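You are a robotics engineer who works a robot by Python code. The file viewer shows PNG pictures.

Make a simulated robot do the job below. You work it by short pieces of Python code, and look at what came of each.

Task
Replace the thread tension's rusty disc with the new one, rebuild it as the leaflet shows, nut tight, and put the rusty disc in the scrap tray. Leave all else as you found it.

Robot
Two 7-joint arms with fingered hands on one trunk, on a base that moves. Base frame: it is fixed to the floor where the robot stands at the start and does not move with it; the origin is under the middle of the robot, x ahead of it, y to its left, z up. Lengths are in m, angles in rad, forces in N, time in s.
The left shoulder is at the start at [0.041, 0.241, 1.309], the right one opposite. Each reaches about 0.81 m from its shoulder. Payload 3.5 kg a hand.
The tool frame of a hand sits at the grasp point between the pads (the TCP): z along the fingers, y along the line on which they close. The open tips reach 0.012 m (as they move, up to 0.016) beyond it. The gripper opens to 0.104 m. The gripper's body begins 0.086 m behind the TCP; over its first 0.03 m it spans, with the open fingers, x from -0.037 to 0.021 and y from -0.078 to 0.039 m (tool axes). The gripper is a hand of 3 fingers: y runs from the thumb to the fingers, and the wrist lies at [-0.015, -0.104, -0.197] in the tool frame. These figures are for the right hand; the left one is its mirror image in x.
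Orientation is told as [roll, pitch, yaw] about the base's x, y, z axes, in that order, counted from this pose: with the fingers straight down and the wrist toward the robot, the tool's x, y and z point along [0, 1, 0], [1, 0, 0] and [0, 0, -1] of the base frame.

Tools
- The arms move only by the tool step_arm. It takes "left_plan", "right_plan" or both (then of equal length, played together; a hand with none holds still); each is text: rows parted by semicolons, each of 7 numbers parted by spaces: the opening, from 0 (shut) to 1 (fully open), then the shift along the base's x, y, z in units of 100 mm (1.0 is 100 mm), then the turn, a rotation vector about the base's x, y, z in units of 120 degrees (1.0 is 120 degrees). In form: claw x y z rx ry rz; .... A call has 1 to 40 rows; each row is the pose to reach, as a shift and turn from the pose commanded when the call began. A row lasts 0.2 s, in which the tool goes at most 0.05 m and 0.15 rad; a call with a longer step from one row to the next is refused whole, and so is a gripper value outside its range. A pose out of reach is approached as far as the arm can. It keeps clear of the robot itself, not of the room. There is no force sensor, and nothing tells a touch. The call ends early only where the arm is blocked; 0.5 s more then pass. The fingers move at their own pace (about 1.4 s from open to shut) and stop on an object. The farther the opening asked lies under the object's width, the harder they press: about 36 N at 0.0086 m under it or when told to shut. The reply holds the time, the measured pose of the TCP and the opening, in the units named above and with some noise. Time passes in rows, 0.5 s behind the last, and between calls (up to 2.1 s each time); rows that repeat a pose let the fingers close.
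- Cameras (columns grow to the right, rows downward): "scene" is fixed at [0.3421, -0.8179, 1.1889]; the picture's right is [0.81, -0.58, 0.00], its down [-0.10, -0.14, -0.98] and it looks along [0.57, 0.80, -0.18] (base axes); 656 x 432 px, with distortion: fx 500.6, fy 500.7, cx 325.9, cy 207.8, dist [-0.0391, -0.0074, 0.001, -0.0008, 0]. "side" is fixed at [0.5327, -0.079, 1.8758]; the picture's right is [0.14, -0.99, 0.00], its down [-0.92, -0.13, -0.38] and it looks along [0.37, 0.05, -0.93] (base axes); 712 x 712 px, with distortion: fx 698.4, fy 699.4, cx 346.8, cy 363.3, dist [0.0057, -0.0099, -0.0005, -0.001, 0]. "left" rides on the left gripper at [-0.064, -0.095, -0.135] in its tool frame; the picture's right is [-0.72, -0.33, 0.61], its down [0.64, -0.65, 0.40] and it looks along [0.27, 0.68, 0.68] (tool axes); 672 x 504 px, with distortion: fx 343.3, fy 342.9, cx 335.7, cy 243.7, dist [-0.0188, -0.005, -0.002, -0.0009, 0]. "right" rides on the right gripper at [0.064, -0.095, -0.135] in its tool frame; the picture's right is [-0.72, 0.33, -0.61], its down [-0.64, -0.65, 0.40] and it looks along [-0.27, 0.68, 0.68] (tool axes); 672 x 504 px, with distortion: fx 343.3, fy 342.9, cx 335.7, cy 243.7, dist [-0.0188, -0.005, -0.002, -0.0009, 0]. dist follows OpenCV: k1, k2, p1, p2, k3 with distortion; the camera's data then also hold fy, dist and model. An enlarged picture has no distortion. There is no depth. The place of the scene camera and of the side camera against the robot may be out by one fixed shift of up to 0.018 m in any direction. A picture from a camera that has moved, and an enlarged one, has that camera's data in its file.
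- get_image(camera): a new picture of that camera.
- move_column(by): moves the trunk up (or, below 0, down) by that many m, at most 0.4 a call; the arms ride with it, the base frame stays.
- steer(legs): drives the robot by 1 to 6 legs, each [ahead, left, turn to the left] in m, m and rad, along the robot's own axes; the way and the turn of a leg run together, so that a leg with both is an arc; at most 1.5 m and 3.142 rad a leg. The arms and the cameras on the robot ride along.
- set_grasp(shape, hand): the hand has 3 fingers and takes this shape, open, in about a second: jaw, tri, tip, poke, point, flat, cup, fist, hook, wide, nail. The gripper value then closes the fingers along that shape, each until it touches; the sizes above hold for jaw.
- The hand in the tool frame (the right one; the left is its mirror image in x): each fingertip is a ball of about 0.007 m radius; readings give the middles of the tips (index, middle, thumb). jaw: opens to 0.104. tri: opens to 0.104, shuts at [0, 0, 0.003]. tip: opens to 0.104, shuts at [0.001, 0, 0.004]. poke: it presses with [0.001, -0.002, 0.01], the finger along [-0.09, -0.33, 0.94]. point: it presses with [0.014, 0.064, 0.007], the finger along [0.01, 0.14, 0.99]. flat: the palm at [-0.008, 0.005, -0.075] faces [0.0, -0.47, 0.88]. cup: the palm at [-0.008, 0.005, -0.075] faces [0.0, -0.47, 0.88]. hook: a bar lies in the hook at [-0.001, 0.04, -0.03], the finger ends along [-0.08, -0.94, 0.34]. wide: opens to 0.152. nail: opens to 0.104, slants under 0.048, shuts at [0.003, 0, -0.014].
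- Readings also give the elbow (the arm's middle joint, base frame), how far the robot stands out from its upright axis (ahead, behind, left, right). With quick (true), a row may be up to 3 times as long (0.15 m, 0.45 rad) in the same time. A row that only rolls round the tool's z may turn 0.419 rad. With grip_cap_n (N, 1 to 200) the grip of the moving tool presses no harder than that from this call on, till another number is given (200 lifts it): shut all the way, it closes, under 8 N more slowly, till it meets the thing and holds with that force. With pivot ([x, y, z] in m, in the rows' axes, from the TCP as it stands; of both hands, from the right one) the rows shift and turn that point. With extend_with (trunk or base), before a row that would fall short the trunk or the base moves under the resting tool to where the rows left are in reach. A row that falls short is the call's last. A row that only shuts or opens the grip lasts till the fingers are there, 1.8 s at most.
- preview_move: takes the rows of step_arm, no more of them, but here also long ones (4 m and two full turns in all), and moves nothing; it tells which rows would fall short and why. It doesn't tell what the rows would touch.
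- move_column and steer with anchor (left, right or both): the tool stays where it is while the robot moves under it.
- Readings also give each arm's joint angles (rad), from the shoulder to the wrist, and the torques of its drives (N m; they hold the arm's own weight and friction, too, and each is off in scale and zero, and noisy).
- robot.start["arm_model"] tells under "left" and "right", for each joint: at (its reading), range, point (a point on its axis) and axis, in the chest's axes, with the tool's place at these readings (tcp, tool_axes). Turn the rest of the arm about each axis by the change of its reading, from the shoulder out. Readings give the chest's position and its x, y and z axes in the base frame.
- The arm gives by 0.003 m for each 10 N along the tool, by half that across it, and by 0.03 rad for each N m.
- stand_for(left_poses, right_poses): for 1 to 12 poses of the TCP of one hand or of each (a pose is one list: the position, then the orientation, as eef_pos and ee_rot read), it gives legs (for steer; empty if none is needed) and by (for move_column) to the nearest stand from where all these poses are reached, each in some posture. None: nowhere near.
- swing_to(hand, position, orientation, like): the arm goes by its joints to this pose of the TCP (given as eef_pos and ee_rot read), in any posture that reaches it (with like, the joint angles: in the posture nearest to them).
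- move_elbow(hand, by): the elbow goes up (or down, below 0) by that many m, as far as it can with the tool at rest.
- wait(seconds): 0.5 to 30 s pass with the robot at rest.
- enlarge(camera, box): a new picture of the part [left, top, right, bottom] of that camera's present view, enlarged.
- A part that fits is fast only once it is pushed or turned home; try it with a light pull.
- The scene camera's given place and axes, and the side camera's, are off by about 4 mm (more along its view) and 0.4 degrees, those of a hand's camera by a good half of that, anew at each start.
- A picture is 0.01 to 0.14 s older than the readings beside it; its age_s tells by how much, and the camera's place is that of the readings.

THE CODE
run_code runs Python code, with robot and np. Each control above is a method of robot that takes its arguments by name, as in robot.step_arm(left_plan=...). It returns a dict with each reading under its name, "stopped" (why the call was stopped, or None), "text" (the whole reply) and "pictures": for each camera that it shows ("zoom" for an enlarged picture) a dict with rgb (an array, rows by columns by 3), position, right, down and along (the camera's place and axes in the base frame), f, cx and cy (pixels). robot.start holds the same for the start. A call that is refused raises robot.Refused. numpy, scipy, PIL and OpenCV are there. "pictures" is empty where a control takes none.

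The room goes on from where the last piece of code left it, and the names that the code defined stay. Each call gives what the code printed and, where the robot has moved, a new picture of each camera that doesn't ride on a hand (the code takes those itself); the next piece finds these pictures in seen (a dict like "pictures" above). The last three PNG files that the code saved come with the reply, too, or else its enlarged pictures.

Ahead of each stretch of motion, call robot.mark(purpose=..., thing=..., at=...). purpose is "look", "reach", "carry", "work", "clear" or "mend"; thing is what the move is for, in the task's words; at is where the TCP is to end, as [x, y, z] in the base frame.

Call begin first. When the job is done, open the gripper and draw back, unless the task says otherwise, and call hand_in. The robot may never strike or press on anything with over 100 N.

Request:
begin()

```text
The code runs in /workdir/runs/start0.
clock: 0.0
left_eef_pos: [0.5299, 0.2031, 1.1452]
left_ee_rot: [-0.001, 0.0, -0.001]
left_width: 0.1038
left_shape: jaw
left_fingertips: [[-0.0059, 0.0578, 0.0025], [0.0115, 0.0593, 0.0038], [-0.0002, -0.06, 0.0015]]
left_joint angles: [0.833, 0.101, -0.159, 1.892, 0.131, -1.998, 0.201]
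left_joint torques: [12.67, 0.63, 0.33, 2.45, -0.04, 0.61, 0.02]
left_elbow: [0.2732, 0.2649, 1.1143]
right_eef_pos: [0.4399, -0.1606, 1.1828]
right_ee_rot: [0.0, 0.003, -0.001]
right_width: 0.1039
right_shape: jaw
right_fingertips: [[0.005, 0.0581, 0.0031], [-0.0115, 0.0592, 0.0048], [-0.0005, -0.059, 0.0022]]
right_joint angles: [1.326, 0.709, -0.949, 2.222, -2.182, 1.876, -1.951]
right_joint torques: [11.54, 1.56, 4.68, 0.56, -0.38, -0.13, 0.01]
right_elbow: [0.2812, -0.4211, 1.2508]
trunk travel left (down, up): [-0.404, 0.35]
robot x, y, heading: [-0.0011, 0.0015, -0.001]
stands out: [0.606, 0.24, 0.32, 0.493]
chest position: [0.0222, -0.0004, 1.3088]
chest axes: [[0.9982, 0.0, -0.0595], [0.0, 1.0, 0.0], [0.0595, 0.0, 0.9982]]
at 0 s; pictures: scene, side
```

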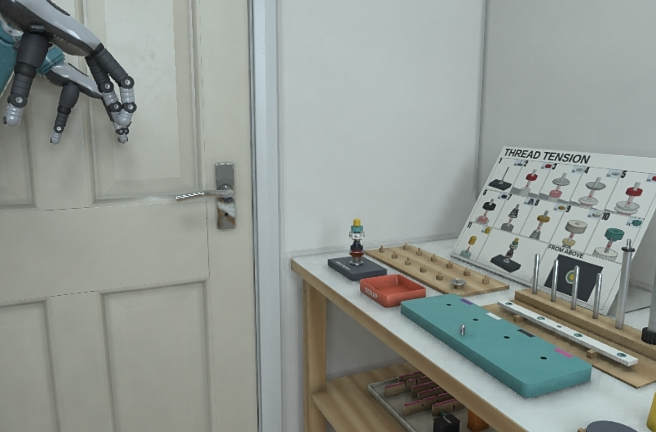

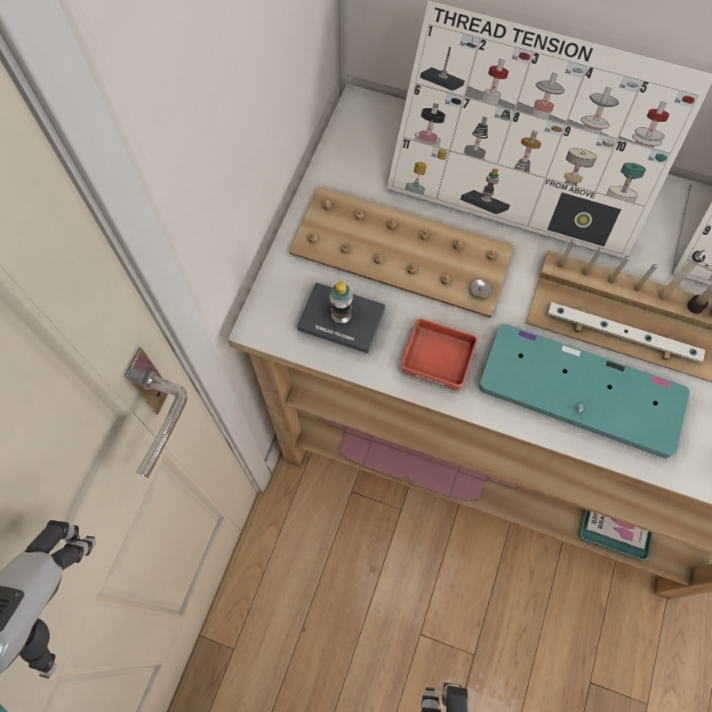

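```python
from PIL import Image
import json
def sv(p,name):
    Image.fromarray(p['rgb']).save(name)
print({k:v for k,v in robot.start.items() if k not in('pictures','text')})
r=robot.enlarge(camera='side',box=[385,0,712,260]); sv(r['pictures']['zoom'],'a.png')
print({k:v for k,v in r['pictures']['zoom'].items() if k!='rgb'}, r['pictures']['zoom']['rgb'].shape)
r=robot.enlarge(camera='scene',box=[325,205,395,285]); sv(r['pictures']['zoom'],'b.png')
r=robot.enlarge(camera='side',box=[280,170,520,400]); sv(r['pictures']['zoom'],'c.png')
```

```text
{'stopped': None, 'clock': 0.0, 'left_eef_pos': [0.5299, 0.2031, 1.1452], 'left_ee_rot': [-0.001, 0.0, -0.001], 'left_width': 0.1038, 'left_shape': 'jaw', 'left_fingertips': [[-0.0059, 0.0578, 0.0025], [0.0115, 0.0593, 0.0038], [-0.0002, -0.06, 0.0015]], 'left_joint angles': [0.833, 0.101, -0.159, 1.892, 0.131, -1.998, 0.201], 'left_joint torques': [12.67, 0.63, 0.33, 2.45, -0.04, 0.61, 0.02], 'left_elbow': [0.2732, 0.2649, 1.1143], 'right_eef_pos': [0.4399, -0.1606, 1.1828], 'right_ee_rot': [0.0, 0.003, -0.001], 'right_width': 0.1039, 'right_shape': 'jaw', 'right_fingertips': [[0.005, 0.0581, 0.0031], [-0.0115, 0.0592, 0.0048], [-0.0005, -0.059, 0.0022]], 'right_joint angles': [1.326, 0.709, -0.949, 2.222, -2.182, 1.876, -1.951], 'right_joint torques': [11.54, 1.56, 4.68, 0.56, -0.38, -0.13, 0.01], 'right_elbow': [0.2812, -0.4211, 1.2508], 'trunk travel left (down, up)': [-0.404, 0.35], 'robot x, y, heading': [-0.0011, 0.0015, -0.001], 'stands out': [0.606, 0.24, 0.32, 0.493], 'chest position': [0.0222, -0.0004, 1.3088], 'chest axes': [[0.9982, 0.0, -0.0595], [0.0, 1.0, 0.0], [0.0595, 0.0, 0.9982]], 'arm_model': {'left': {'at': [0.83252, 0.10175, -0.15882, 1.89194, 0.1316, -1.99893, 0.20089], 'range': [[-1.15192, 2.96706], [-0.40143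, 2.56563], [-2.56563, 2.56563], [0.03491, 2.51327], [-2.86234, 2.86234], [-2.00713, 2.00713], [-3.00197, 3.00197]], 'point': [[0.02, 0.1735, 0.0], [0.02, 0.2405, 0.0], [0.0866, 0.2497, -0.0606], [0.2614, 0.2666, -0.1813], [0.324, 0.2518, -0.1133], [0.4016, 0.2174, 0.0559], [0.4372, 0.2174, 0.014]], 'axis': [[0.0, -1.0, 0.0], [0.673, 0.0, 0.7397], [-0.7358, -0.1015, 0.6695], [-0.0324, -0.9823, -0.1845], [-0.4096, 0.1814, -0.894], [-0.1518, -0.9799, -0.1293], [-0.6483, 0.0, 0.7614]], 'slides': [False, False, False, False, False, False, False], 'tcp': [0.5176, 0.2023, -0.1348], 'tool_axes': [[-0.0001, 1.0, 0.0], [0.9982, 0.0001, 0.0596], [0.0596, 0.0, -0.9982]]}, 'right': {'at': [1.32697, 0.70913, -0.95033, 2.22128, -2.18114, 1.87571, -1.9511], 'range': [[-1.15192, 2.96706], [-0.40143, 2.56563], [-2.56563, 2.56563], [0.03491, 2.51327], [-2.86234, 2.86234], [-2.00713, 2.00713], [-3.00197, 3.00197]], 'point': [[0.02, -0.1735, 0.0], [0.02, -0.2405, 0.0], [0.0866, -0.2994, -0.0166], [0.2609, -0.4192, -0.0427], [0.2958, -0.3444, 0.0015], [0.31, -0.1767, 0.0882], [0.3457, -0.1767, 0.0464]], 'axis': [[0.0, -1.0, 0.0], [-0.2414, 0.0, -0.9704], [0.7365, -0.6512, -0.1832], [-0.171, -0.4413, 0.8809], [0.0749, 0.8857, 0.4582], [-0.707, 0.3712, -0.6019], [0.6483, 0.0001, -0.7614]], 'slides': [False, False, False, False, False, False, False], 'tcp': [0.426, -0.1616, -0.1024], 'tool_axes': [[-0.0001, 1.0, 0.0001], [0.9982, 0.0, 0.0595], [0.0595, 0.0001, -0.9982]]}}}
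{'position': array([ 0.5327, -0.079 ,  1.8758]), 'right': array([ 0.1434, -0.9897,  0.    ]), 'down': array([-0.9159, -0.1327, -0.3787]), 'along': array([ 0.3748,  0.0543, -0.9255]), 'f': 1518.4, 'cx': -83.2, 'cy': 798.6, 'age_s': 0.135} (712, 712, 3)
at 0 s; pictures: a.png, b.png, c.png
```

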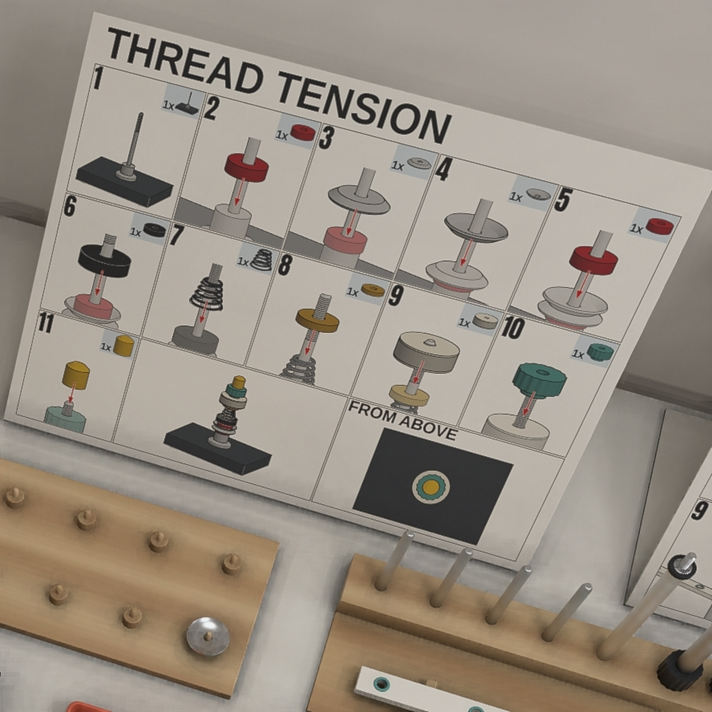

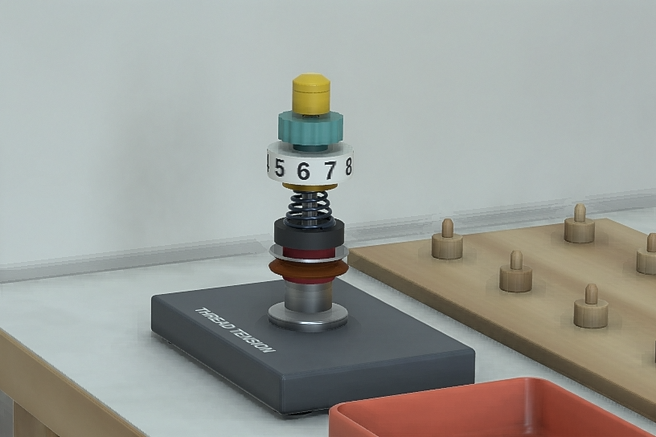

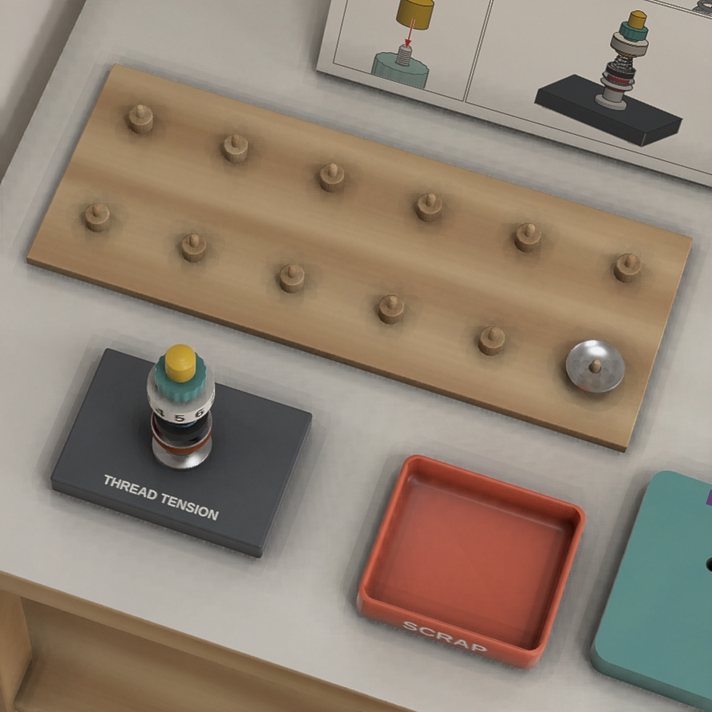

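```python
r=robot.enlarge(camera='scene',box=[335,213,379,273]); sv(r['pictures']['zoom'],'a.png'); zs=r['pictures']['zoom']
print({k:v for k,v in r['pictures']['zoom'].items() if k!='rgb'}, r['pictures']['zoom']['rgb'].shape)
r=robot.enlarge(camera='scene',box=[420,255,500,305]); sv(r['pictures']['zoom'],'b.png')
r=robot.enlarge(camera='side',box=[450,258,510,318]); sv(r['pictures']['zoom'],'c.png')
```

```text
{'position': array([ 0.3421, -0.8179,  1.1889]), 'right': array([ 0.8121, -0.5836,  0.    ]), 'down': array([-0.1035, -0.144 , -0.9841]), 'along': array([ 0.5743,  0.7992, -0.1773]), 'f': 3649.1, 'cx': 101.1, 'cy': -38.1, 'age_s': 0.114} (437, 656, 3)
at 0 s; pictures: a.png, b.png, c.png
```

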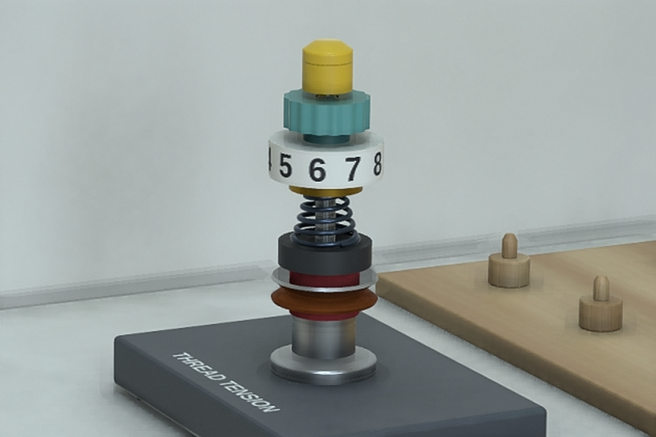

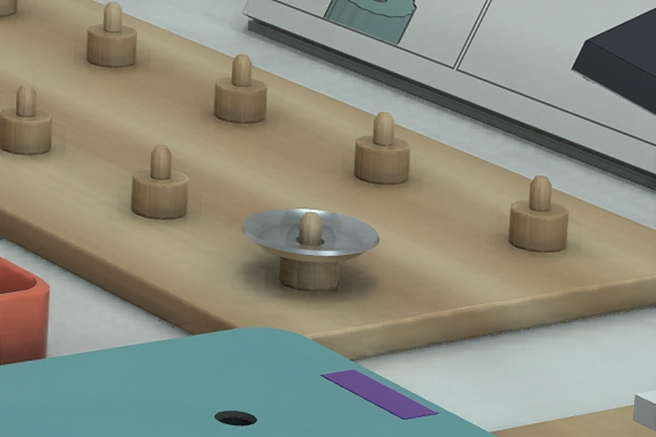

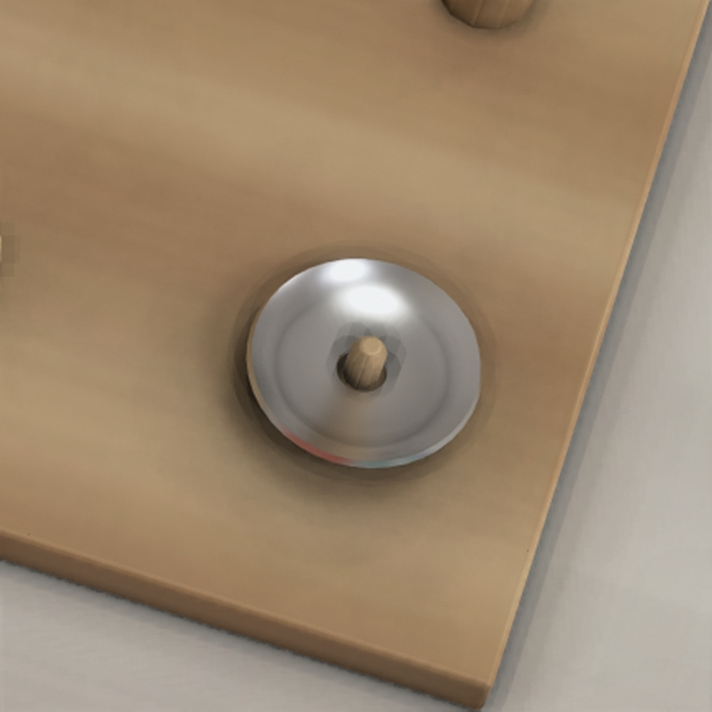

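```python
r=robot.enlarge(camera='side',box=[410,20,550,160]); sv(r['pictures']['zoom'],'a.png')
r=robot.enlarge(camera='side',box=[520,50,700,230]); sv(r['pictures']['zoom'],'b.png')
r=robot.enlarge(camera='side',box=[390,100,540,250]); sv(r['pictures']['zoom'],'c.png')
```

```text
at 0 s; pictures: a.png, b.png, c.png
```

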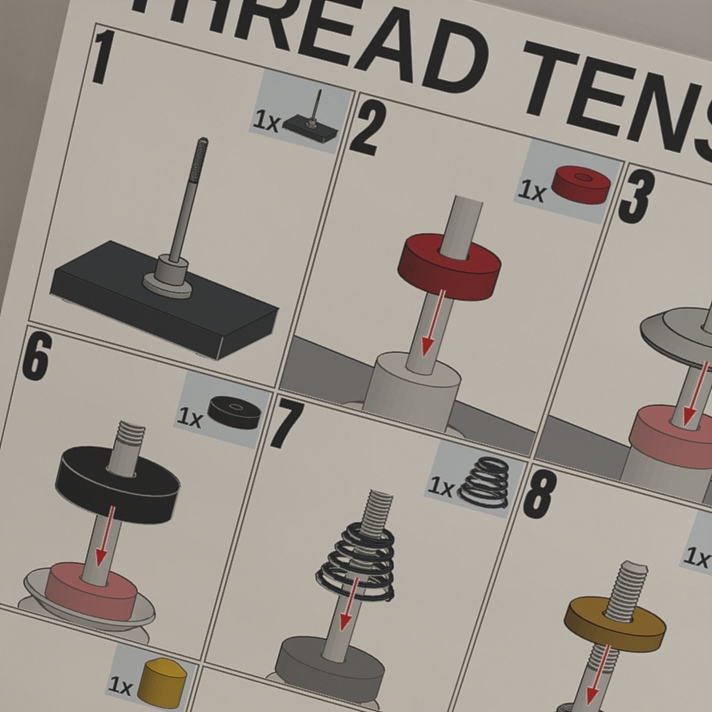

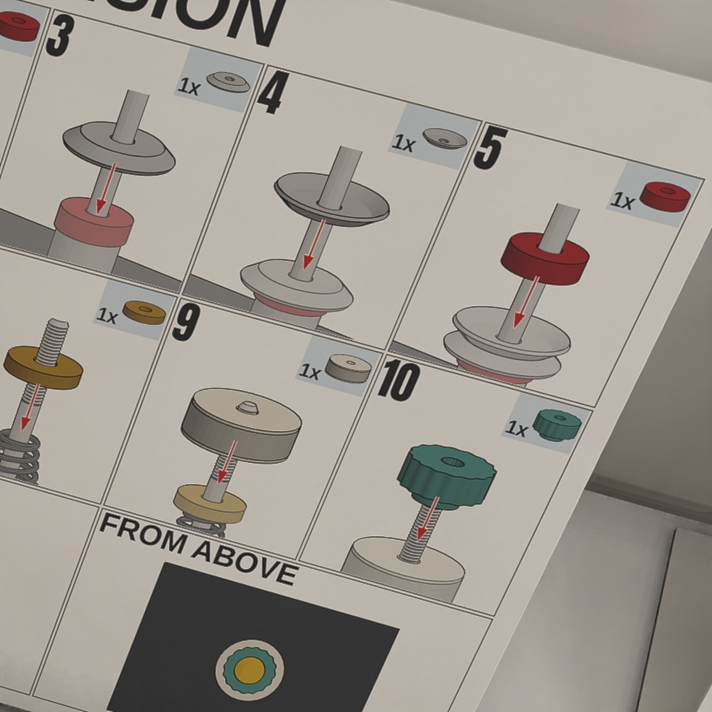

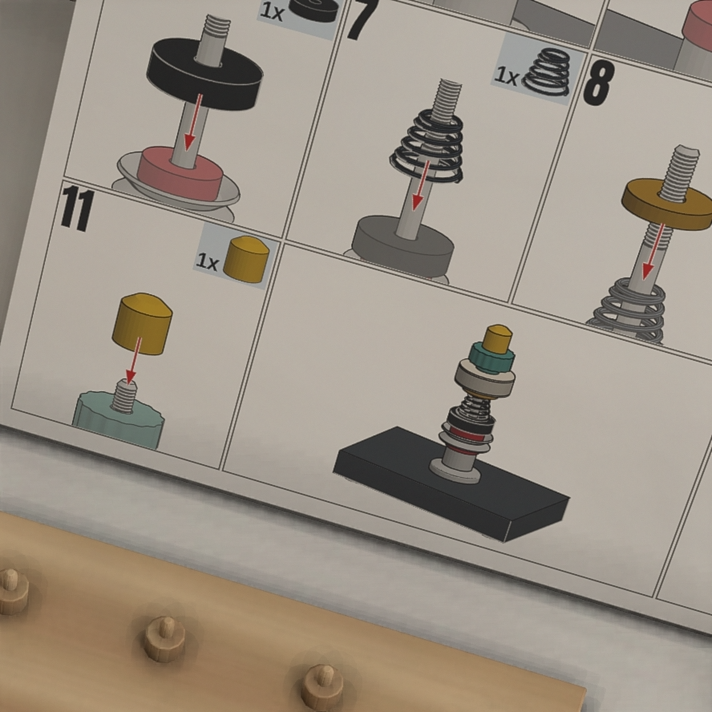

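```python
import cv2
np.set_printoptions(precision=4,suppress=True,linewidth=160)
def ray(p,u,v):
    if 'dist' in p and p.get('dist') is not None:
        K=np.array([[p['f'],0,p['cx']],[0,p.get('fy',p['f']),p['cy']],[0,0,1]])
        x,y=cv2.undistortPoints(np.array([[[u,v]]],float),K,np.array(p['dist'],float)).ravel()
    else:
        x,y=(u-p['cx'])/p['f'],(v-p['cy'])/p['f']
    d=np.array(p['along'])+x*np.array(p['right'])+y*np.array(p['down'])
    return np.array(p['position'],float),d/np.linalg.norm(d)
def proj(p,X):
    X=np.atleast_2d(X)-np.array(p['position'])
    c=np.stack([X@np.array(p['right']),X@np.array(p['down']),X@np.array(p['along'])],1)
    K=np.array([[p['f'],0,p['cx']],[0,p.get('fy',p['f']),p['cy']],[0,0,1]])
    d=np.array(p['dist'],float) if p.get('dist') is not None else np.zeros(5)
    return cv2.projectPoints(c,np.zeros(3),np.zeros(3),K,d)[0].reshape(-1,2)
def tri(*rs):
    A=np.zeros((3,3));b=np.zeros(3)
    for o,d in rs:
        M=np.eye(3)-np.outer(d,d);A+=M;b+=M@o
    X=np.linalg.solve(A,b)
    return X,[float(np.linalg.norm(np.cross(X-o,d))) for o,d in rs]
def onz(r,z):
    o,d=r;return o+d*(z-o[2])/d[2]
def Z(cam,box,name=None):
    p=robot.enlarge(camera=cam,box=[int(round(b)) for b in box])['pictures']['zoom']
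    if name: sv(p,name)
    return p
S0=robot.start['pictures']['scene'];D0=robot.start['pictures']['side']
print({k:v for k,v in S0.items() if k!='rgb'})
zA=Z('side',[280,170,520,400]); zB=Z('scene',[325,205,395,285]); zC=Z('scene',[420,255,500,305]); zD=Z('side',[450,258,510,318])
print('cap top',tri(ray(zA,180,355),ray(zB,311,76)))
print('newdisc peg tip',tri(ray(zD,371,347),ray(zC,310,214)))
print('peg far right tip',tri(ray(zA,631,257),ray(zC,541,177)))
print('peg near 5 tip',tri(ray(zA,492,331),ray(zC,161,146)))
print('peg far 5 tip',tri(ray(zA,529,226),ray(zC,384,113)))
print('peg near 1 tip',tri(ray(zA,97,206),ray(zB,447,219)))
print('peg near 2 tip',tri(ray(zA,193,236),ray(zB,516,251)))
print('base corner FL',tri(ray(zA,53,477),ray(zB,153,297)))
print('base corner FR',tri(ray(zA,261,546),ray(zB,282,375)))
print('base corner BR',tri(ray(zA,311,413),ray(zB,474,349)))
print('table corner',tri(ray(D0,230,340),ray(S0,291,258)))
z1=Z('side',[300,262,384,356],'a.png')
z2=Z('scene',[335,213,379,273])
z3=Z('scene',[280,200,520,340],'b.png')
```

```text
{'position': array([ 0.3421, -0.8179,  1.1889]), 'right': array([ 0.8121, -0.5836,  0.    ]), 'down': array([-0.1035, -0.144 , -0.9841]), 'along': array([ 0.5743,  0.7992, -0.1773]), 'f': 500.6, 'cx': 325.9, 'cy': 207.8, 'fy': 500.7, 'dist': array([-0.0391, -0.0074,  0.001 , -0.0008,  0.    ]), 'model': 'radial', 'age_s': 0.114}
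cap top (array([1.0164, 0.0016, 0.9747]), [0.002559206147616801, 0.0025592061476171117])
newdisc peg tip (array([ 1.095 , -0.2144,  0.881 ]), [0.002695667310498691, 0.0026956673104983355])
peg far right tip (array([ 1.164 , -0.2284,  0.8809]), [0.00252800409513587, 0.002528004095135543])
peg near 5 tip (array([ 1.1067, -0.1567,  0.8808]), [0.0021191885748891243, 0.0021191885748889023])
peg far 5 tip (array([ 1.176 , -0.1709,  0.8808]), [0.0024030316429196888, 0.0024030316429198124])
peg near 1 tip (array([1.1528, 0.0699, 0.8819]), [0.0030786575282091776, 0.0030786575282090657])
peg near 2 tip (array([1.142 , 0.0139, 0.881 ]), [0.002883816102906548, 0.002883816102906645])
base corner FL (array([0.9875, 0.0669, 0.8739]), [0.0031495631188823933, 0.0031495631188824345])
base corner FR (array([ 0.9636, -0.0483,  0.8746]), [0.0029389838445319032, 0.0029389838445319657])
base corner BR (array([ 1.0456, -0.0647,  0.8741]), [0.0027592293122448122, 0.0027592293122447576])
table corner (array([0.9544, 0.1721, 0.8582]), [0.0034278737967054444, 0.0034278737967055203])
at 0 s; pictures: a.png, b.png
```

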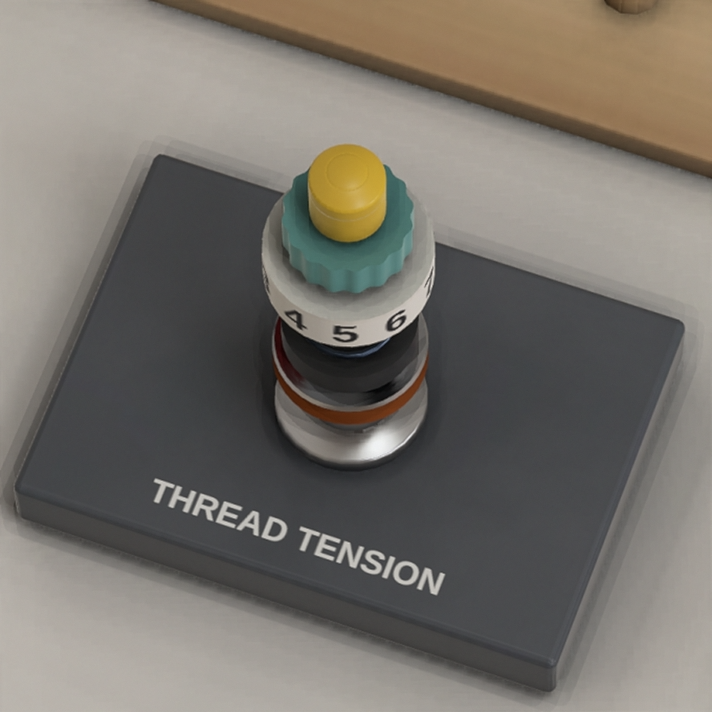

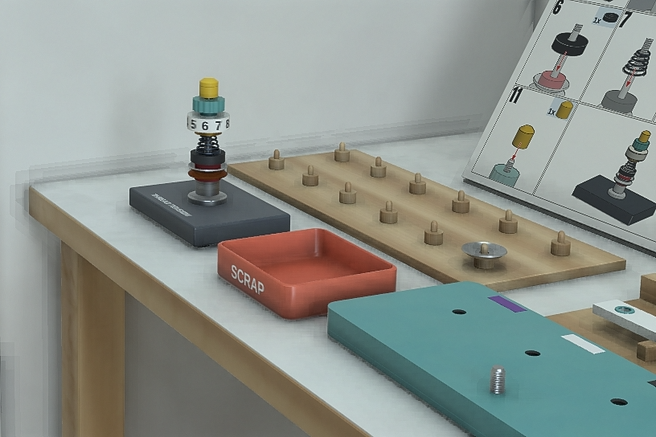

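```python
zf=Z('scene',[80,60,170,150],'a.png')
L0=robot.get_image(camera='left')['pictures']['left'];R0=robot.get_image(camera='right')['pictures']['right']
Image.fromarray(np.hstack([L0['rgb'],R0['rgb']])).save('b.png')
zg=Z('side',[0,500,190,690],'c.png')
print('handle tip',tri(ray(D0,143,473),ray(S0,177,197)))
print('handle bend',tri(ray(D0,181,392),ray(S0,230,193)))
print('handle plate top',tri(ray(D0,134,358),ray(S0,225,163)))
print('floor frame',onz(ray(D0,262,492),0),onz(ray(D0,175,690),0))
for n,uv in dict(tl=(230,340),tr=(712,500),bl=(348,85)).items(): print(n,onz(ray(D0,*uv),0.858))
```

```text
handle tip (array([0.6934, 0.1994, 1.0265]), [0.002807033043810616, 0.002807033043810474])
handle bend (array([0.8033, 0.1773, 1.0281]), [0.0026053686875423957, 0.0026053686875424083])
handle plate top (array([0.8172, 0.226 , 1.0895]), [0.0037360043264113895, 0.0037360043264111228])
floor frame [0.8887 0.2037 0.    ] [0.3829 0.3215 0.    ]
tl [0.9578 0.1709 0.858 ]
tr [ 0.8083 -0.5776  0.858 ]
bl [1.5033 0.0591 0.858 ]
at 0 s; pictures: a.png, b.png, c.png
```

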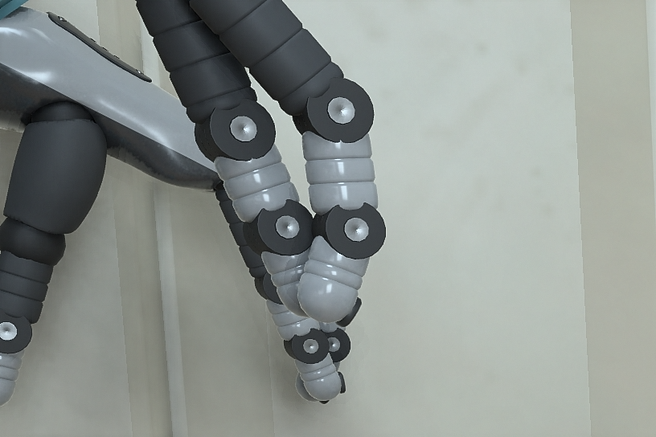

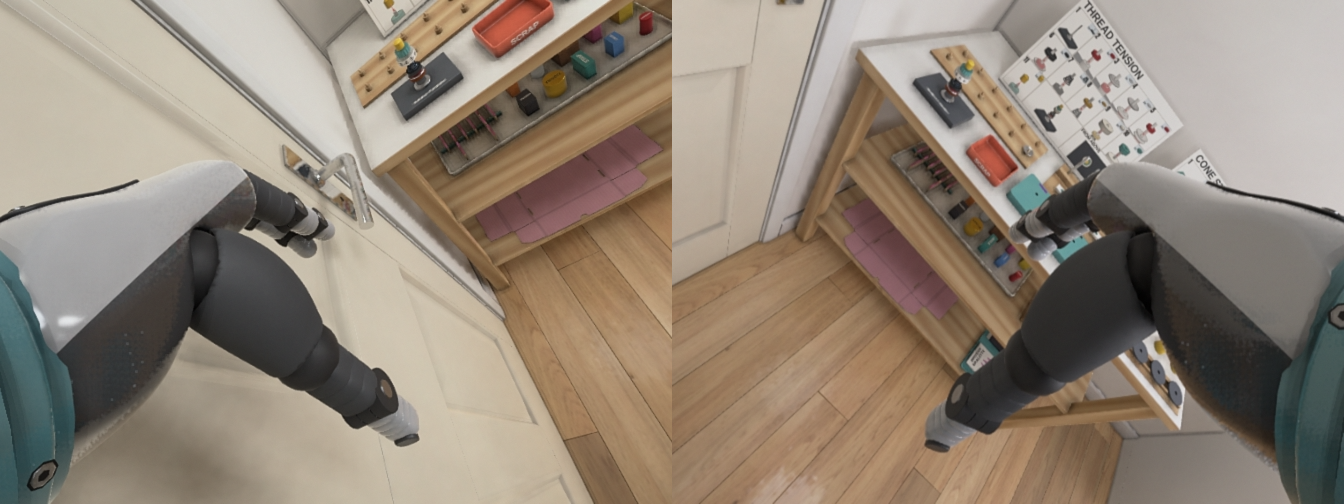

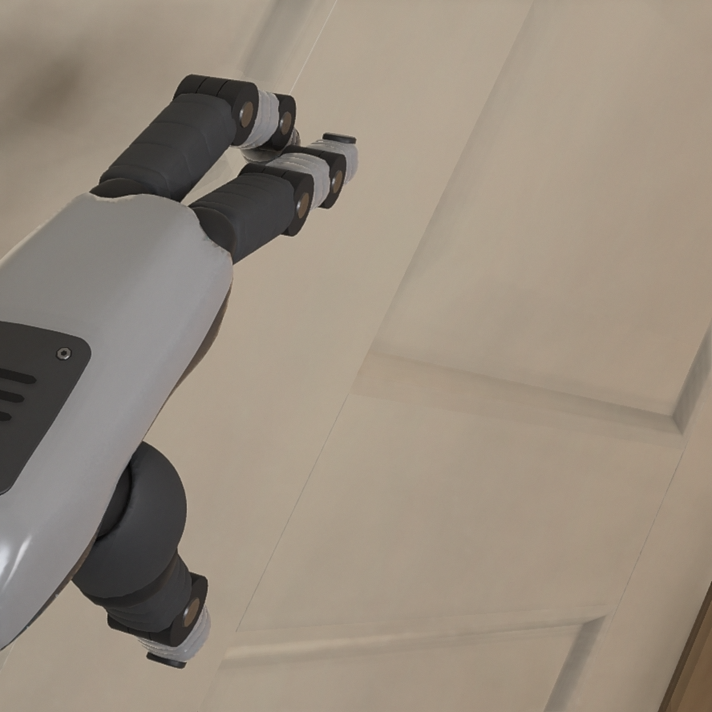

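```python
from scipy.spatial.transform import Rotation as Ro
from scipy.optimize import least_squares
AM=robot.start['arm_model']
R_DOWN=np.array([[0,1,0],[1,0,0],[0,0,-1.]]).T
def Rof(rpy): return Ro.from_euler('xyz',rpy).as_matrix()@R_DOWN
def rpyof(R): return Ro.from_matrix(R@R_DOWN.T).as_euler('xyz')
def Rz(a): return Ro.from_rotvec([0,0,a]).as_matrix()
def fk(h,q):
    m=AM[h];R=np.eye(3);t=np.zeros(3);pts=[]
    for i in range(7):
        p=np.array(m['point'][i]);a=np.array(m['axis'][i]);a=a/np.linalg.norm(a)
        pts.append(R@p+t)
        Ri=Ro.from_rotvec(a*(q[i]-m['at'][i])).as_matrix()
        t=R@(p-Ri@p)+t;R=R@Ri
    return R@np.array(m['tcp'])+t,R@np.array(m['tool_axes']).T,np.array(pts)
TH=-0.199
U=np.array([np.cos(TH),np.sin(TH),0]);W=np.array([-np.sin(TH),np.cos(TH),0])
def T2B(a,l,z): return a*U+l*W+np.array([0,0,z])
def B2T(p): p=np.array(p);return np.array([p@U,p@W,p[2]])
C0=np.array(robot.start['chest axes']).T
def chest(a,l,th,dz=0):
    R=Rz(TH+th);return T2B(a,l,0)+R@np.array([0.023,0,1.309+dz]),R@C0
def ik(h,ch,p,R,q0,w=0.003):
    rg=np.array(AM[h]['range']);q0=np.clip(q0,rg[:,0]+.051,rg[:,1]-.051)
    def f(q):
        x,Rx,_=fk(h,q)
        return np.r_[ch[1]@x+ch[0]-p,0.2*Ro.from_matrix(ch[1]@Rx@R.T).as_rotvec(),w*(q-q0)]
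    s=least_squares(f,q0,bounds=(rg[:,0]+.05,rg[:,1]-.05))
    return s.x,np.linalg.norm(s.fun[:6]),np.array([B2T(ch[1]@x+ch[0]) for x in fk(h,s.x)[2][[1,3,5]]])
POST=np.array([1.0164,0.0016,0.0])
qR=np.array(robot.start['right_joint angles'])
for st in [(0.56,0.02,0.52),(0.58,0.0,0.35),(0.56,-0.04,0.6)]:
    ch=chest(*st);print('stand',st)
    for sgn in(1,-1):
        q=qR.copy()
        for y in range(30,30+sgn*181,sgn*30):
            q,e,P=ik('right',ch,POST+[0,0,0.955],Rof([0,0,np.radians(y)]),q)
            print(y,round(e,4),np.round(q,2),np.round(P[1],2),np.round(P[2],2))
print(robot.stand_for(right_poses=[[1.016,0.002,0.955,0,0,y] for y in(-0.8,0,0.8,1.6,2.3)]+[[1.15,0.07,0.88,0,0,0.3],[1.19,-0.11,0.88,0,0,0.3]])['text'])
```

```text
stand (0.56, 0.02, 0.52)
30 0.0001 [ 0.99  0.48 -1.33  1.87 -2.71  1.36 -2.01] [ 0.97 -0.15  1.15] [0.93 0.12 1.15]
60 0.0001 [ 1.07  0.59 -1.37  1.81 -2.37  0.98 -2.59] [ 0.99 -0.18  1.17] [0.98 0.1  1.15]
90 0.0143 [ 1.89  0.31 -2.52  1.7  -1.61  0.04 -2.95] [ 1.01 -0.09  1.36] [1.01 0.1  1.15]
120 0.0465 [ 1.79  0.32 -2.52  1.47 -2.81 -0.45 -2.19] [ 1.01 -0.09  1.33] [1.06 0.09 1.13]
150 0.0935 [ 1.71  0.26 -2.52  1.26 -2.81 -0.8  -2.51] [ 1.   -0.07  1.31] [1.09 0.11 1.11]
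180 0.1463 [ 1.28 -0.04 -2.52  0.08 -2.81 -1.82 -2.58] [ 0.94 -0.01  1.18] [1.17 0.13 1.09]
210 0.2051 [ 1.29 -0.06 -2.52  0.08 -2.81 -1.93 -2.86] [ 0.94 -0.    1.19] [1.16 0.14 1.1 ]
30 0.0001 [ 0.99  0.48 -1.33  1.87 -2.71  1.36 -2.01] [ 0.97 -0.15  1.15] [0.93 0.12 1.15]
0 0.0 [ 0.99  0.31 -1.35  1.78 -2.81  1.73 -1.55] [ 0.96 -0.11  1.14] [0.9  0.17 1.15]
-30 0.0001 [ 1.11  0.15 -1.45  1.55 -2.64  1.96 -1.05] [ 0.95 -0.05  1.16] [0.89 0.22 1.15]
-60 0.0001 [ 1.31  0.   -1.66  1.24 -2.16  1.96 -0.53] [ 0.95 -0.    1.21] [0.92 0.27 1.15]
-90 0.0001 [ 1.35 -0.14 -1.7   0.86 -1.86  1.96 -0.23] [0.93 0.03 1.22] [0.96 0.3  1.15]
-120 0.0002 [ 1.34 -0.29 -1.67  0.38 -1.69  1.96 -0.04] [0.89 0.06 1.23] [1.01 0.31 1.15]
-150 0.0046 [ 1.34 -0.28 -1.53  0.2  -1.56  1.92  0.3 ] [0.9  0.06 1.23] [1.06 0.28 1.15]
stand (0.58, 0.0, 0.35)
30 0.0001 [ 1.05  0.21 -1.41  1.68 -2.7   1.32 -2.06] [ 0.95 -0.16  1.15] [0.93 0.12 1.15]
60 0.0001 [ 1.12  0.3  -1.43  1.62 -2.34  0.98 -2.67] [ 0.97 -0.18  1.17] [0.98 0.1  1.15]
90 0.0242 [ 1.82  0.07 -2.41  1.56 -1.58  0.09 -2.95] [ 0.99 -0.11  1.34] [1.   0.09 1.15]
120 0.0403 [ 1.78  0.01 -2.52  1.28 -2.81 -0.56 -2.08] [ 0.98 -0.09  1.33] [1.06 0.09 1.14]
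150 0.0869 [ 1.74 -0.01 -2.52  1.18 -2.81 -0.8  -2.44] [ 0.98 -0.09  1.32] [1.07 0.1  1.13]
180 0.1431 [ 1.77 -0.04 -2.52  1.21 -2.81 -0.87 -2.78] [ 0.98 -0.08  1.33] [1.06 0.11 1.14]
210 0.2013 [ 2.31 -0.35 -2.52  1.76 -2.81 -0.49 -2.95] [ 0.88 -0.02  1.46] [0.9  0.14 1.24]
30 0.0001 [ 1.05  0.21 -1.41  1.68 -2.7   1.32 -2.06] [ 0.95 -0.16  1.15] [0.93 0.12 1.15]
0 0.0 [ 1.04  0.04 -1.43  1.56 -2.81  1.66 -1.6 ] [ 0.94 -0.11  1.14] [0.9  0.17 1.15]
-30 0.0 [ 1.04 -0.15 -1.39  1.3  -2.81  1.91 -1.23] [ 0.91 -0.06  1.15] [0.89 0.22 1.15]
-60 0.0001 [ 1.18 -0.34 -1.49  0.88 -2.48  1.96 -0.78] [ 0.89 -0.01  1.19] [0.92 0.27 1.15]
-90 0.0233 [ 1.28 -0.35 -1.56  0.75 -2.1   1.95 -0.33] [ 0.9  -0.    1.21] [0.95 0.27 1.16]
-120 0.036 [ 1.32 -0.35 -1.57  0.6  -1.8   1.91  0.07] [0.9  0.   1.23] [1.   0.26 1.17]
-150 0.0357 [ 1.34 -0.35 -1.56  0.43 -1.53  1.83  0.44] [0.9  0.   1.23] [1.04 0.24 1.17]
stand (0.56, -0.04, 0.6)
30 0.0001 [ 1.03  0.4  -1.33  1.73 -2.71  1.37 -1.97] [ 0.98 -0.15  1.15] [0.93 0.12 1.15]
60 0.0001 [ 1.09  0.51 -1.37  1.7  -2.39  1.   -2.54] [ 1.   -0.18  1.17] [0.98 0.1  1.15]
90 0.0147 [ 1.81  0.32 -2.4   1.59 -1.59  0.15 -2.95] [ 1.01 -0.11  1.34] [1.01 0.1  1.15]
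120 0.0415 [ 1.77  0.26 -2.52  1.34 -2.81 -0.5  -2.08] [ 1.01 -0.1   1.33] [1.07 0.1  1.13]
150 0.0849 [ 1.67  0.2  -2.52  1.09 -2.81 -0.89 -2.41] [ 1.   -0.08  1.3 ] [1.1  0.11 1.11]
180 0.1369 [ 1.3  -0.05 -2.52  0.08 -2.81 -1.74 -2.54] [ 0.94 -0.03  1.19] [1.15 0.13 1.1 ]
210 0.1956 [ 1.31 -0.06 -2.52  0.08 -2.81 -1.84 -2.85] [ 0.94 -0.03  1.19] [1.15 0.13 1.1 ]
30 0.0001 [ 1.03  0.4  -1.33  1.73 -2.71  1.37 -1.97] [ 0.98 -0.15  1.15] [0.93 0.12 1.15]
0 0.0 [ 1.02  0.22 -1.33  1.61 -2.81  1.72 -1.54] [ 0.96 -0.11  1.14] [0.9  0.17 1.15]
-30 0.0001 [ 1.05  0.04 -1.3   1.34 -2.78  1.96 -1.15] [ 0.93 -0.06  1.15] [0.89 0.22 1.15]
-60 0.0001 [ 1.26 -0.12 -1.53  0.95 -2.29  1.96 -0.65] [ 0.92 -0.    1.2 ] [0.92 0.27 1.15]
-90 0.0034 [ 1.3  -0.35 -1.5   0.37 -2.13  1.93 -0.45] [0.87 0.04 1.22] [0.96 0.3  1.15]
-120 0.0202 [ 1.33 -0.35 -1.43  0.22 -1.93  1.92 -0.07] [0.87 0.04 1.23] [1.   0.28 1.16]
-150 0.0238 [ 1.33 -0.28 -1.26  0.2  -1.79  1.88  0.36] [0.89 0.03 1.23] [1.05 0.26 1.16]
legs: [[0.525, 0.0, 0.0], [0.0, 0.0, 0.262]]
by: -0.2
at 0 s; pictures: scene, side
```

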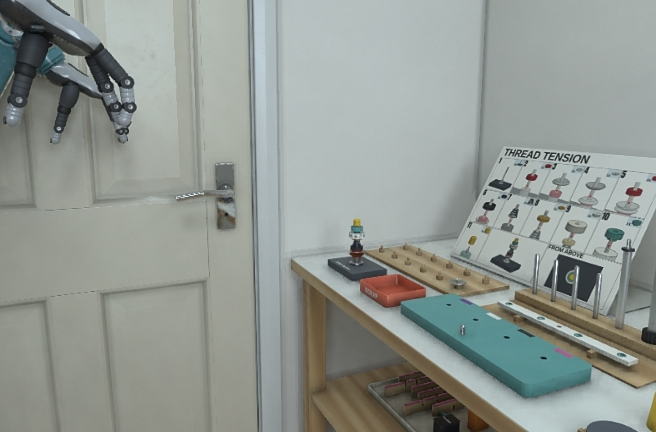

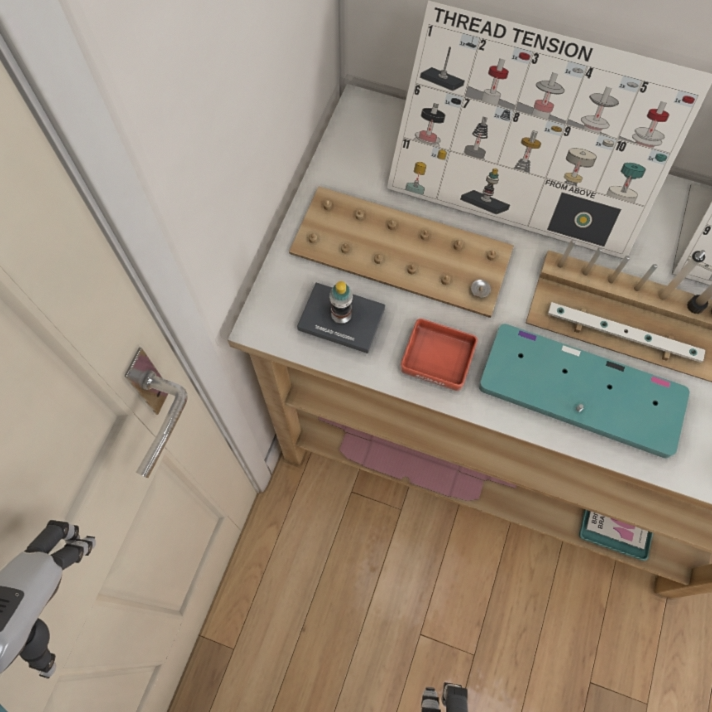

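```python
qR2=qR.copy();qR2[4]+=np.pi;qR2[5]*=-1;qR2[6]+=np.pi
print(fk('right',qR2)[0],fk('right',qR)[0])
for st in [(0.56,0.02,0.52,0),(0.56,0.0,0.45,-0.1)]:
    ch=chest(*st);print('stand',st)
    for sgn in(1,-1):
        q=qR2.copy()
        for y in range(30,30+sgn*211,sgn*30):
            q,e,P=ik('right',ch,POST+[0,0,0.955],Rof([0,0,np.radians(y)]),q)
            print(y,round(e,4),np.round(q,2),np.round(P[1],2),np.round(P[2],2))
_=Z('scene',[550,195,650,265],'a.png')
_=Z('side',[395,135,515,255],'b.png')
print(robot.preview_move(right_plan='1 0 0 0 0 0 0.5;1 0 0 0 0 0 1;1 0 0 0 0 0 1.4')['text'])
```

```text
[ 0.4258 -0.1616 -0.1023] [ 0.426  -0.1616 -0.1023]
stand (0.56, 0.02, 0.52, 0)
30 0.0001 [ 0.99  0.48 -1.33  1.87  0.43 -1.36  1.14] [ 0.97 -0.15  1.15] [0.93 0.12 1.15]
60 0.0001 [ 1.07  0.59 -1.37  1.81  0.77 -0.98  0.55] [ 0.99 -0.18  1.17] [0.98 0.1  1.15]
90 0.0001 [ 1.07  0.57 -1.29  1.61  1.3  -0.93 -0.33] [ 0.99 -0.17  1.17] [1.03 0.1  1.15]
120 0.0001 [ 1.09  0.42 -1.21  1.32  1.63 -1.21 -1.08] [ 0.98 -0.13  1.17] [1.08 0.13 1.15]
150 0.0001 [ 1.18  0.22 -1.23  0.95  1.73 -1.54 -1.66] [ 0.97 -0.06  1.19] [1.1  0.18 1.15]
180 0.0003 [ 1.28 -0.05 -1.33  0.51  1.67 -1.81 -2.25] [0.94 0.01 1.21] [1.1  0.24 1.15]
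210 0.0046 [ 1.33 -0.28 -1.49  0.21  1.54 -1.93 -2.83] [0.9  0.06 1.23] [1.06 0.28 1.15]
240 0.0139 [ 1.38 -0.13 -1.71  0.72  1.57 -1.91 -2.95] [0.93 0.03 1.23] [1.   0.29 1.16]
30 0.0001 [ 0.99  0.48 -1.33  1.87  0.43 -1.36  1.14] [ 0.97 -0.15  1.15] [0.93 0.12 1.15]
0 0.0 [ 0.94  0.3  -1.29  1.78  0.28 -1.74  1.54] [ 0.95 -0.11  1.13] [0.9  0.17 1.15]
-30 0.0001 [ 1.11  0.15 -1.45  1.55  0.5  -1.96  2.09] [ 0.95 -0.05  1.16] [0.89 0.22 1.15]
-60 0.0001 [ 1.31  0.   -1.66  1.24  0.98 -1.96  2.61] [ 0.95 -0.    1.21] [0.92 0.27 1.15]
-90 0.0001 [ 1.35 -0.14 -1.7   0.86  1.28 -1.96  2.92] [0.93 0.03 1.22] [0.96 0.3  1.15]
-120 0.0109 [ 1.33 -0.35 -1.54  0.21  1.3  -1.96  2.95] [0.88 0.08 1.23] [1.03 0.3  1.15]
-150 0.0584 [ 1.32 -0.35  1.3   0.16 -1.27 -1.96  2.95] [0.92 0.04 1.23] [1.1  0.24 1.15]
-180 0.0868 [ 1.62 -0.35  2.52  0.81 -2.04 -1.63  2.95] [0.92 0.05 1.28] [1.14 0.15 1.13]
stand (0.56, 0.0, 0.45, -0.1)
30 0.0 [ 1.19  0.33 -1.26  1.85  0.63 -1.53  1.07] [ 0.98 -0.15  1.09] [0.93 0.12 1.15]
60 0.0001 [ 1.2   0.43 -1.21  1.79  0.93 -1.22  0.47] [ 0.98 -0.18  1.1 ] [0.98 0.1  1.15]
90 0.0001 [ 1.18  0.4  -1.12  1.58  1.33 -1.2  -0.29] [ 0.98 -0.17  1.09] [1.03 0.1  1.15]
120 0.0001 [ 1.22  0.25 -1.06  1.26  1.6  -1.44 -0.97] [ 0.98 -0.12  1.1 ] [1.08 0.13 1.15]
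150 0.0001 [ 1.33  0.04 -1.08  0.84  1.68 -1.74 -1.58] [ 0.96 -0.06  1.13] [1.1  0.18 1.15]
180 0.0042 [ 1.5  -0.28 -1.34  0.23  1.74 -1.96 -2.31] [0.91 0.02 1.18] [1.09 0.23 1.15]
210 0.0151 [ 1.62 -0.35 -2.13  0.3   2.31 -1.96 -2.78] [0.9  0.04 1.19] [1.05 0.27 1.16]
240 0.0241 [ 1.64 -0.25 -1.85  0.71  1.85 -1.96 -2.95] [0.92 0.02 1.2 ] [0.99 0.28 1.16]
30 0.0 [ 1.19  0.33 -1.26  1.85  0.63 -1.53  1.07] [ 0.98 -0.15  1.09] [0.93 0.12 1.15]
0 0.0 [ 1.18  0.16 -1.25  1.75  0.48 -1.88  1.5 ] [ 0.96 -0.1   1.08] [0.9  0.17 1.15]
-30 0.0001 [ 1.46  0.03 -1.56  1.5   0.87 -1.96  2.14] [ 0.96 -0.05  1.16] [0.89 0.22 1.15]
-60 0.0001 [ 1.61 -0.15 -1.74  1.15  1.28 -1.96  2.56] [ 0.94 -0.    1.2 ] [0.92 0.27 1.15]
-90 0.0001 [ 1.66 -0.33 -1.95  0.7   1.68 -1.96  2.79] [0.9  0.03 1.21] [0.96 0.3  1.15]
-120 0.0294 [ 1.66 -0.35 -2.15  0.42  2.1  -1.96  2.95] [0.9  0.04 1.2 ] [1.03 0.28 1.16]
-150 0.0853 [ 1.57 -0.35 -2.52  0.12  2.62 -1.96  2.95] [0.9  0.03 1.17] [1.09 0.23 1.15]
-180 0.163 [ 1.53 -0.24 -2.52  0.08  2.81 -1.96  2.95] [0.92 0.01 1.15] [1.14 0.18 1.13]
right hand would fall short: row 1, 2, 3 (row 1: joint 7 at its end (1 is at the shoulder); short by 0.0 m and 0.122 rad; another posture of the arm reaches the last pose; with extend_with the robot looks for a place from which the rows are in reach)
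right fingertips at the last pose, as now bent (base frame): [[0.383, -0.155, 1.179], [0.385, -0.139, 1.178], [0.498, -0.174, 1.18]]
at 0 s; pictures: scene, side, a.png, b.png
```

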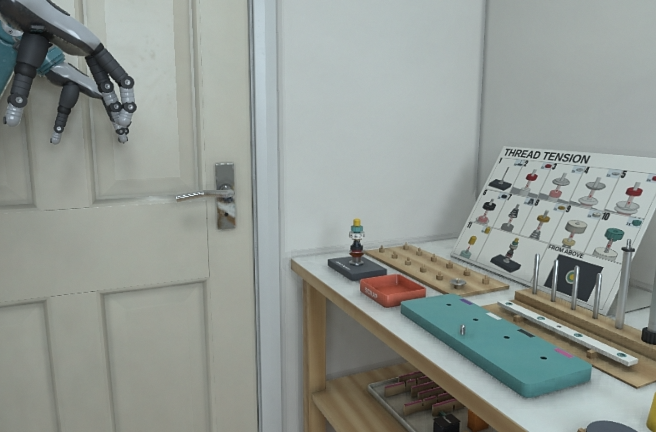

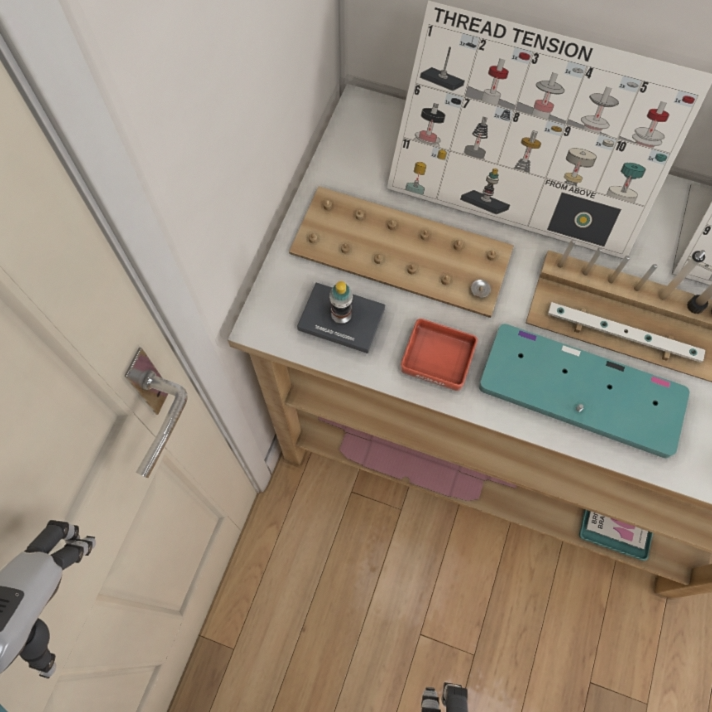

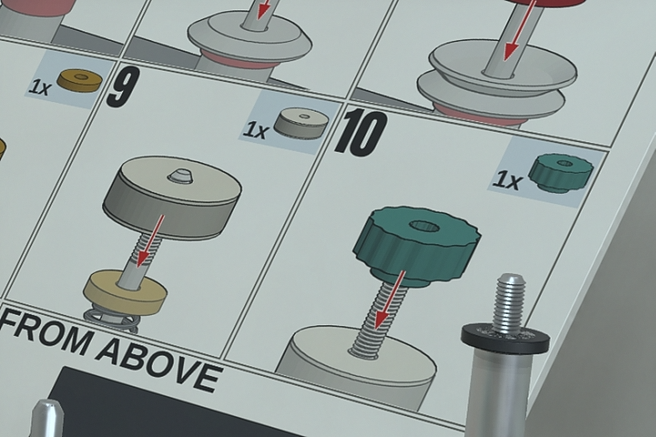

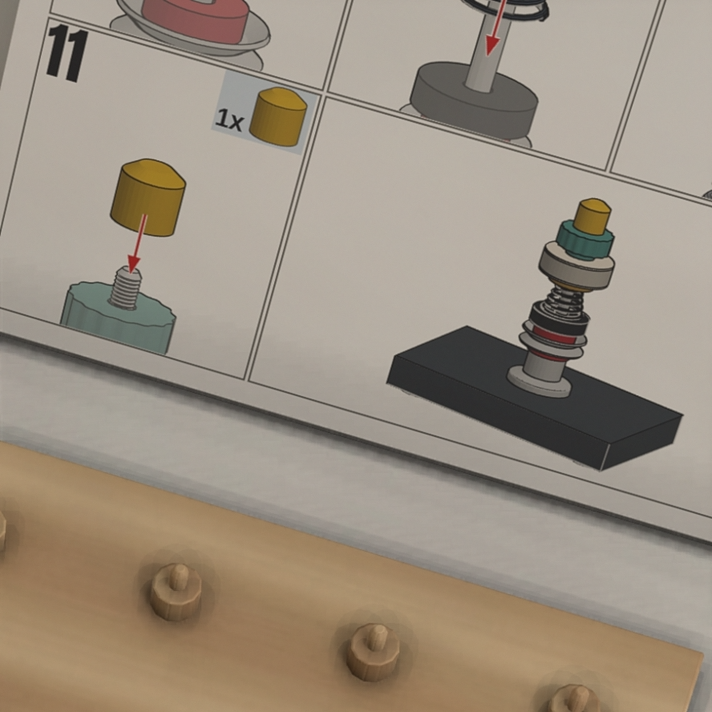

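```python
from scipy.spatial.transform import Slerp
ST={'r':robot.start}
CMD={h:[np.array(robot.start[h+'_eef_pos']),Rof(robot.start[h+'_ee_rot']),1.0] for h in('left','right')}
def sync(h):
    r=ST['r'];CMD[h][0]=np.array(r[h+'_eef_pos']);CMD[h][1]=Rof(r[h+'_ee_rot'])
def show(r,hs=('right',)):
    print('t',r['clock'],'stopped',r['stopped'])
    for h in hs:
        print(h,'pos',r[h+'_eef_pos'],'cmd',np.round(CMD[h][0],4),'rot',r[h+'_ee_rot'],'w',r[h+'_width'],'\n  tips',r[h+'_fingertips'],'\n  q',r[h+'_joint angles'],'tq',r[h+'_joint torques'],'elbowT',np.round(B2T(r[h+'_elbow']),3))
def rows_txt(h,poses):
    p0,R0,_=CMD[h];out=[]
    for p,R,g in poses:
        rv=Ro.from_matrix(R@R0.T).as_rotvec()/np.radians(120)
        out.append(' '.join('%.5f'%v for v in [g,*((p-p0)*10),*rv]))
    return ';'.join(out)
def seg(a,b,n=None,v=0.04,w=0.13,ease=True):
    # poses from a (excluded) to b
    d=np.linalg.norm(b[0]-a[0]);rv=Ro.from_matrix(b[1]@a[1].T).as_rotvec()
    k=max(d/v,np.linalg.norm(rv)/w,1e-6)
    if n is None: n=max(1,int(np.ceil(k+(1 if ease and k>2 else 0))))
    inc=np.ones(n)
    if ease and n>2: inc[0]=inc[-1]=0.5
    s=np.cumsum(inc)/inc.sum()
    return [[a[0]+(b[0]-a[0])*t,Ro.from_rotvec(rv*t).as_matrix()@a[1],a[2]+(b[2]-a[2])*t] for t in s]
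def run(right=None,left=None,**kw):
    pl={}
    n=max(len(x) for x in(right,left) if x)
    for h,x in(('right',right),('left',left)):
        if x:
            x=list(x)+[x[-1]]*(n-len(x));pl[h+'_plan']=rows_txt(h,x)
    r=robot.step_arm(**pl,**kw);ST['r']=r
    for h,x in(('right',right),('left',left)):
        if x:
            CMD[h]=[x[-1][0].copy(),x[-1][1].copy(),x[-1][2]]
            if r['stopped']: sync(h)
    if r['stopped']: print('STOPPED',r['stopped'],r['text'][:600])
    return r
def prev(right=None,left=None):
    pl={h+'_plan':rows_txt(h,x) for h,x in(('right',right),('left',left)) if x}
    return robot.preview_move(**pl)['text']
def P(p,yaw=0,g=1.0,pitch=0,roll=0): return [np.array(p,float),Rof(np.radians([roll,pitch,yaw])),g]
Lp=seg(CMD['left'],P([0.30,0.20,0.91],yaw=-12,pitch=-50,g=0.5))
print(len(Lp),prev(left=Lp))
ch0=(np.array(robot.start['chest position']),C0)
q,e,Pp=ik('right',ch0,np.array([0.45,-0.06,1.13]),Rof([0,0,1.2]),np.array([1.2,0.5,-1.3,1.7,1.2,-1.1,-0.2]));print(q,e,Pp);qlike=q
```

```text
10 every row is in reach
left fingertips at the last pose, as now bent (base frame): [[0.338, 0.185, 0.952], [0.343, 0.202, 0.952], [0.265, 0.207, 0.863]]
[ 1.341   0.6233 -1.1343  1.8634  1.4371 -1.2409 -0.0366] 1.659297710884304e-05 [[ 0.089  -0.2278  1.3076]
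 [ 0.3673 -0.3297  1.2451]
 [ 0.4501 -0.0753  1.3272]]
at 0 s; pictures: scene, side
```

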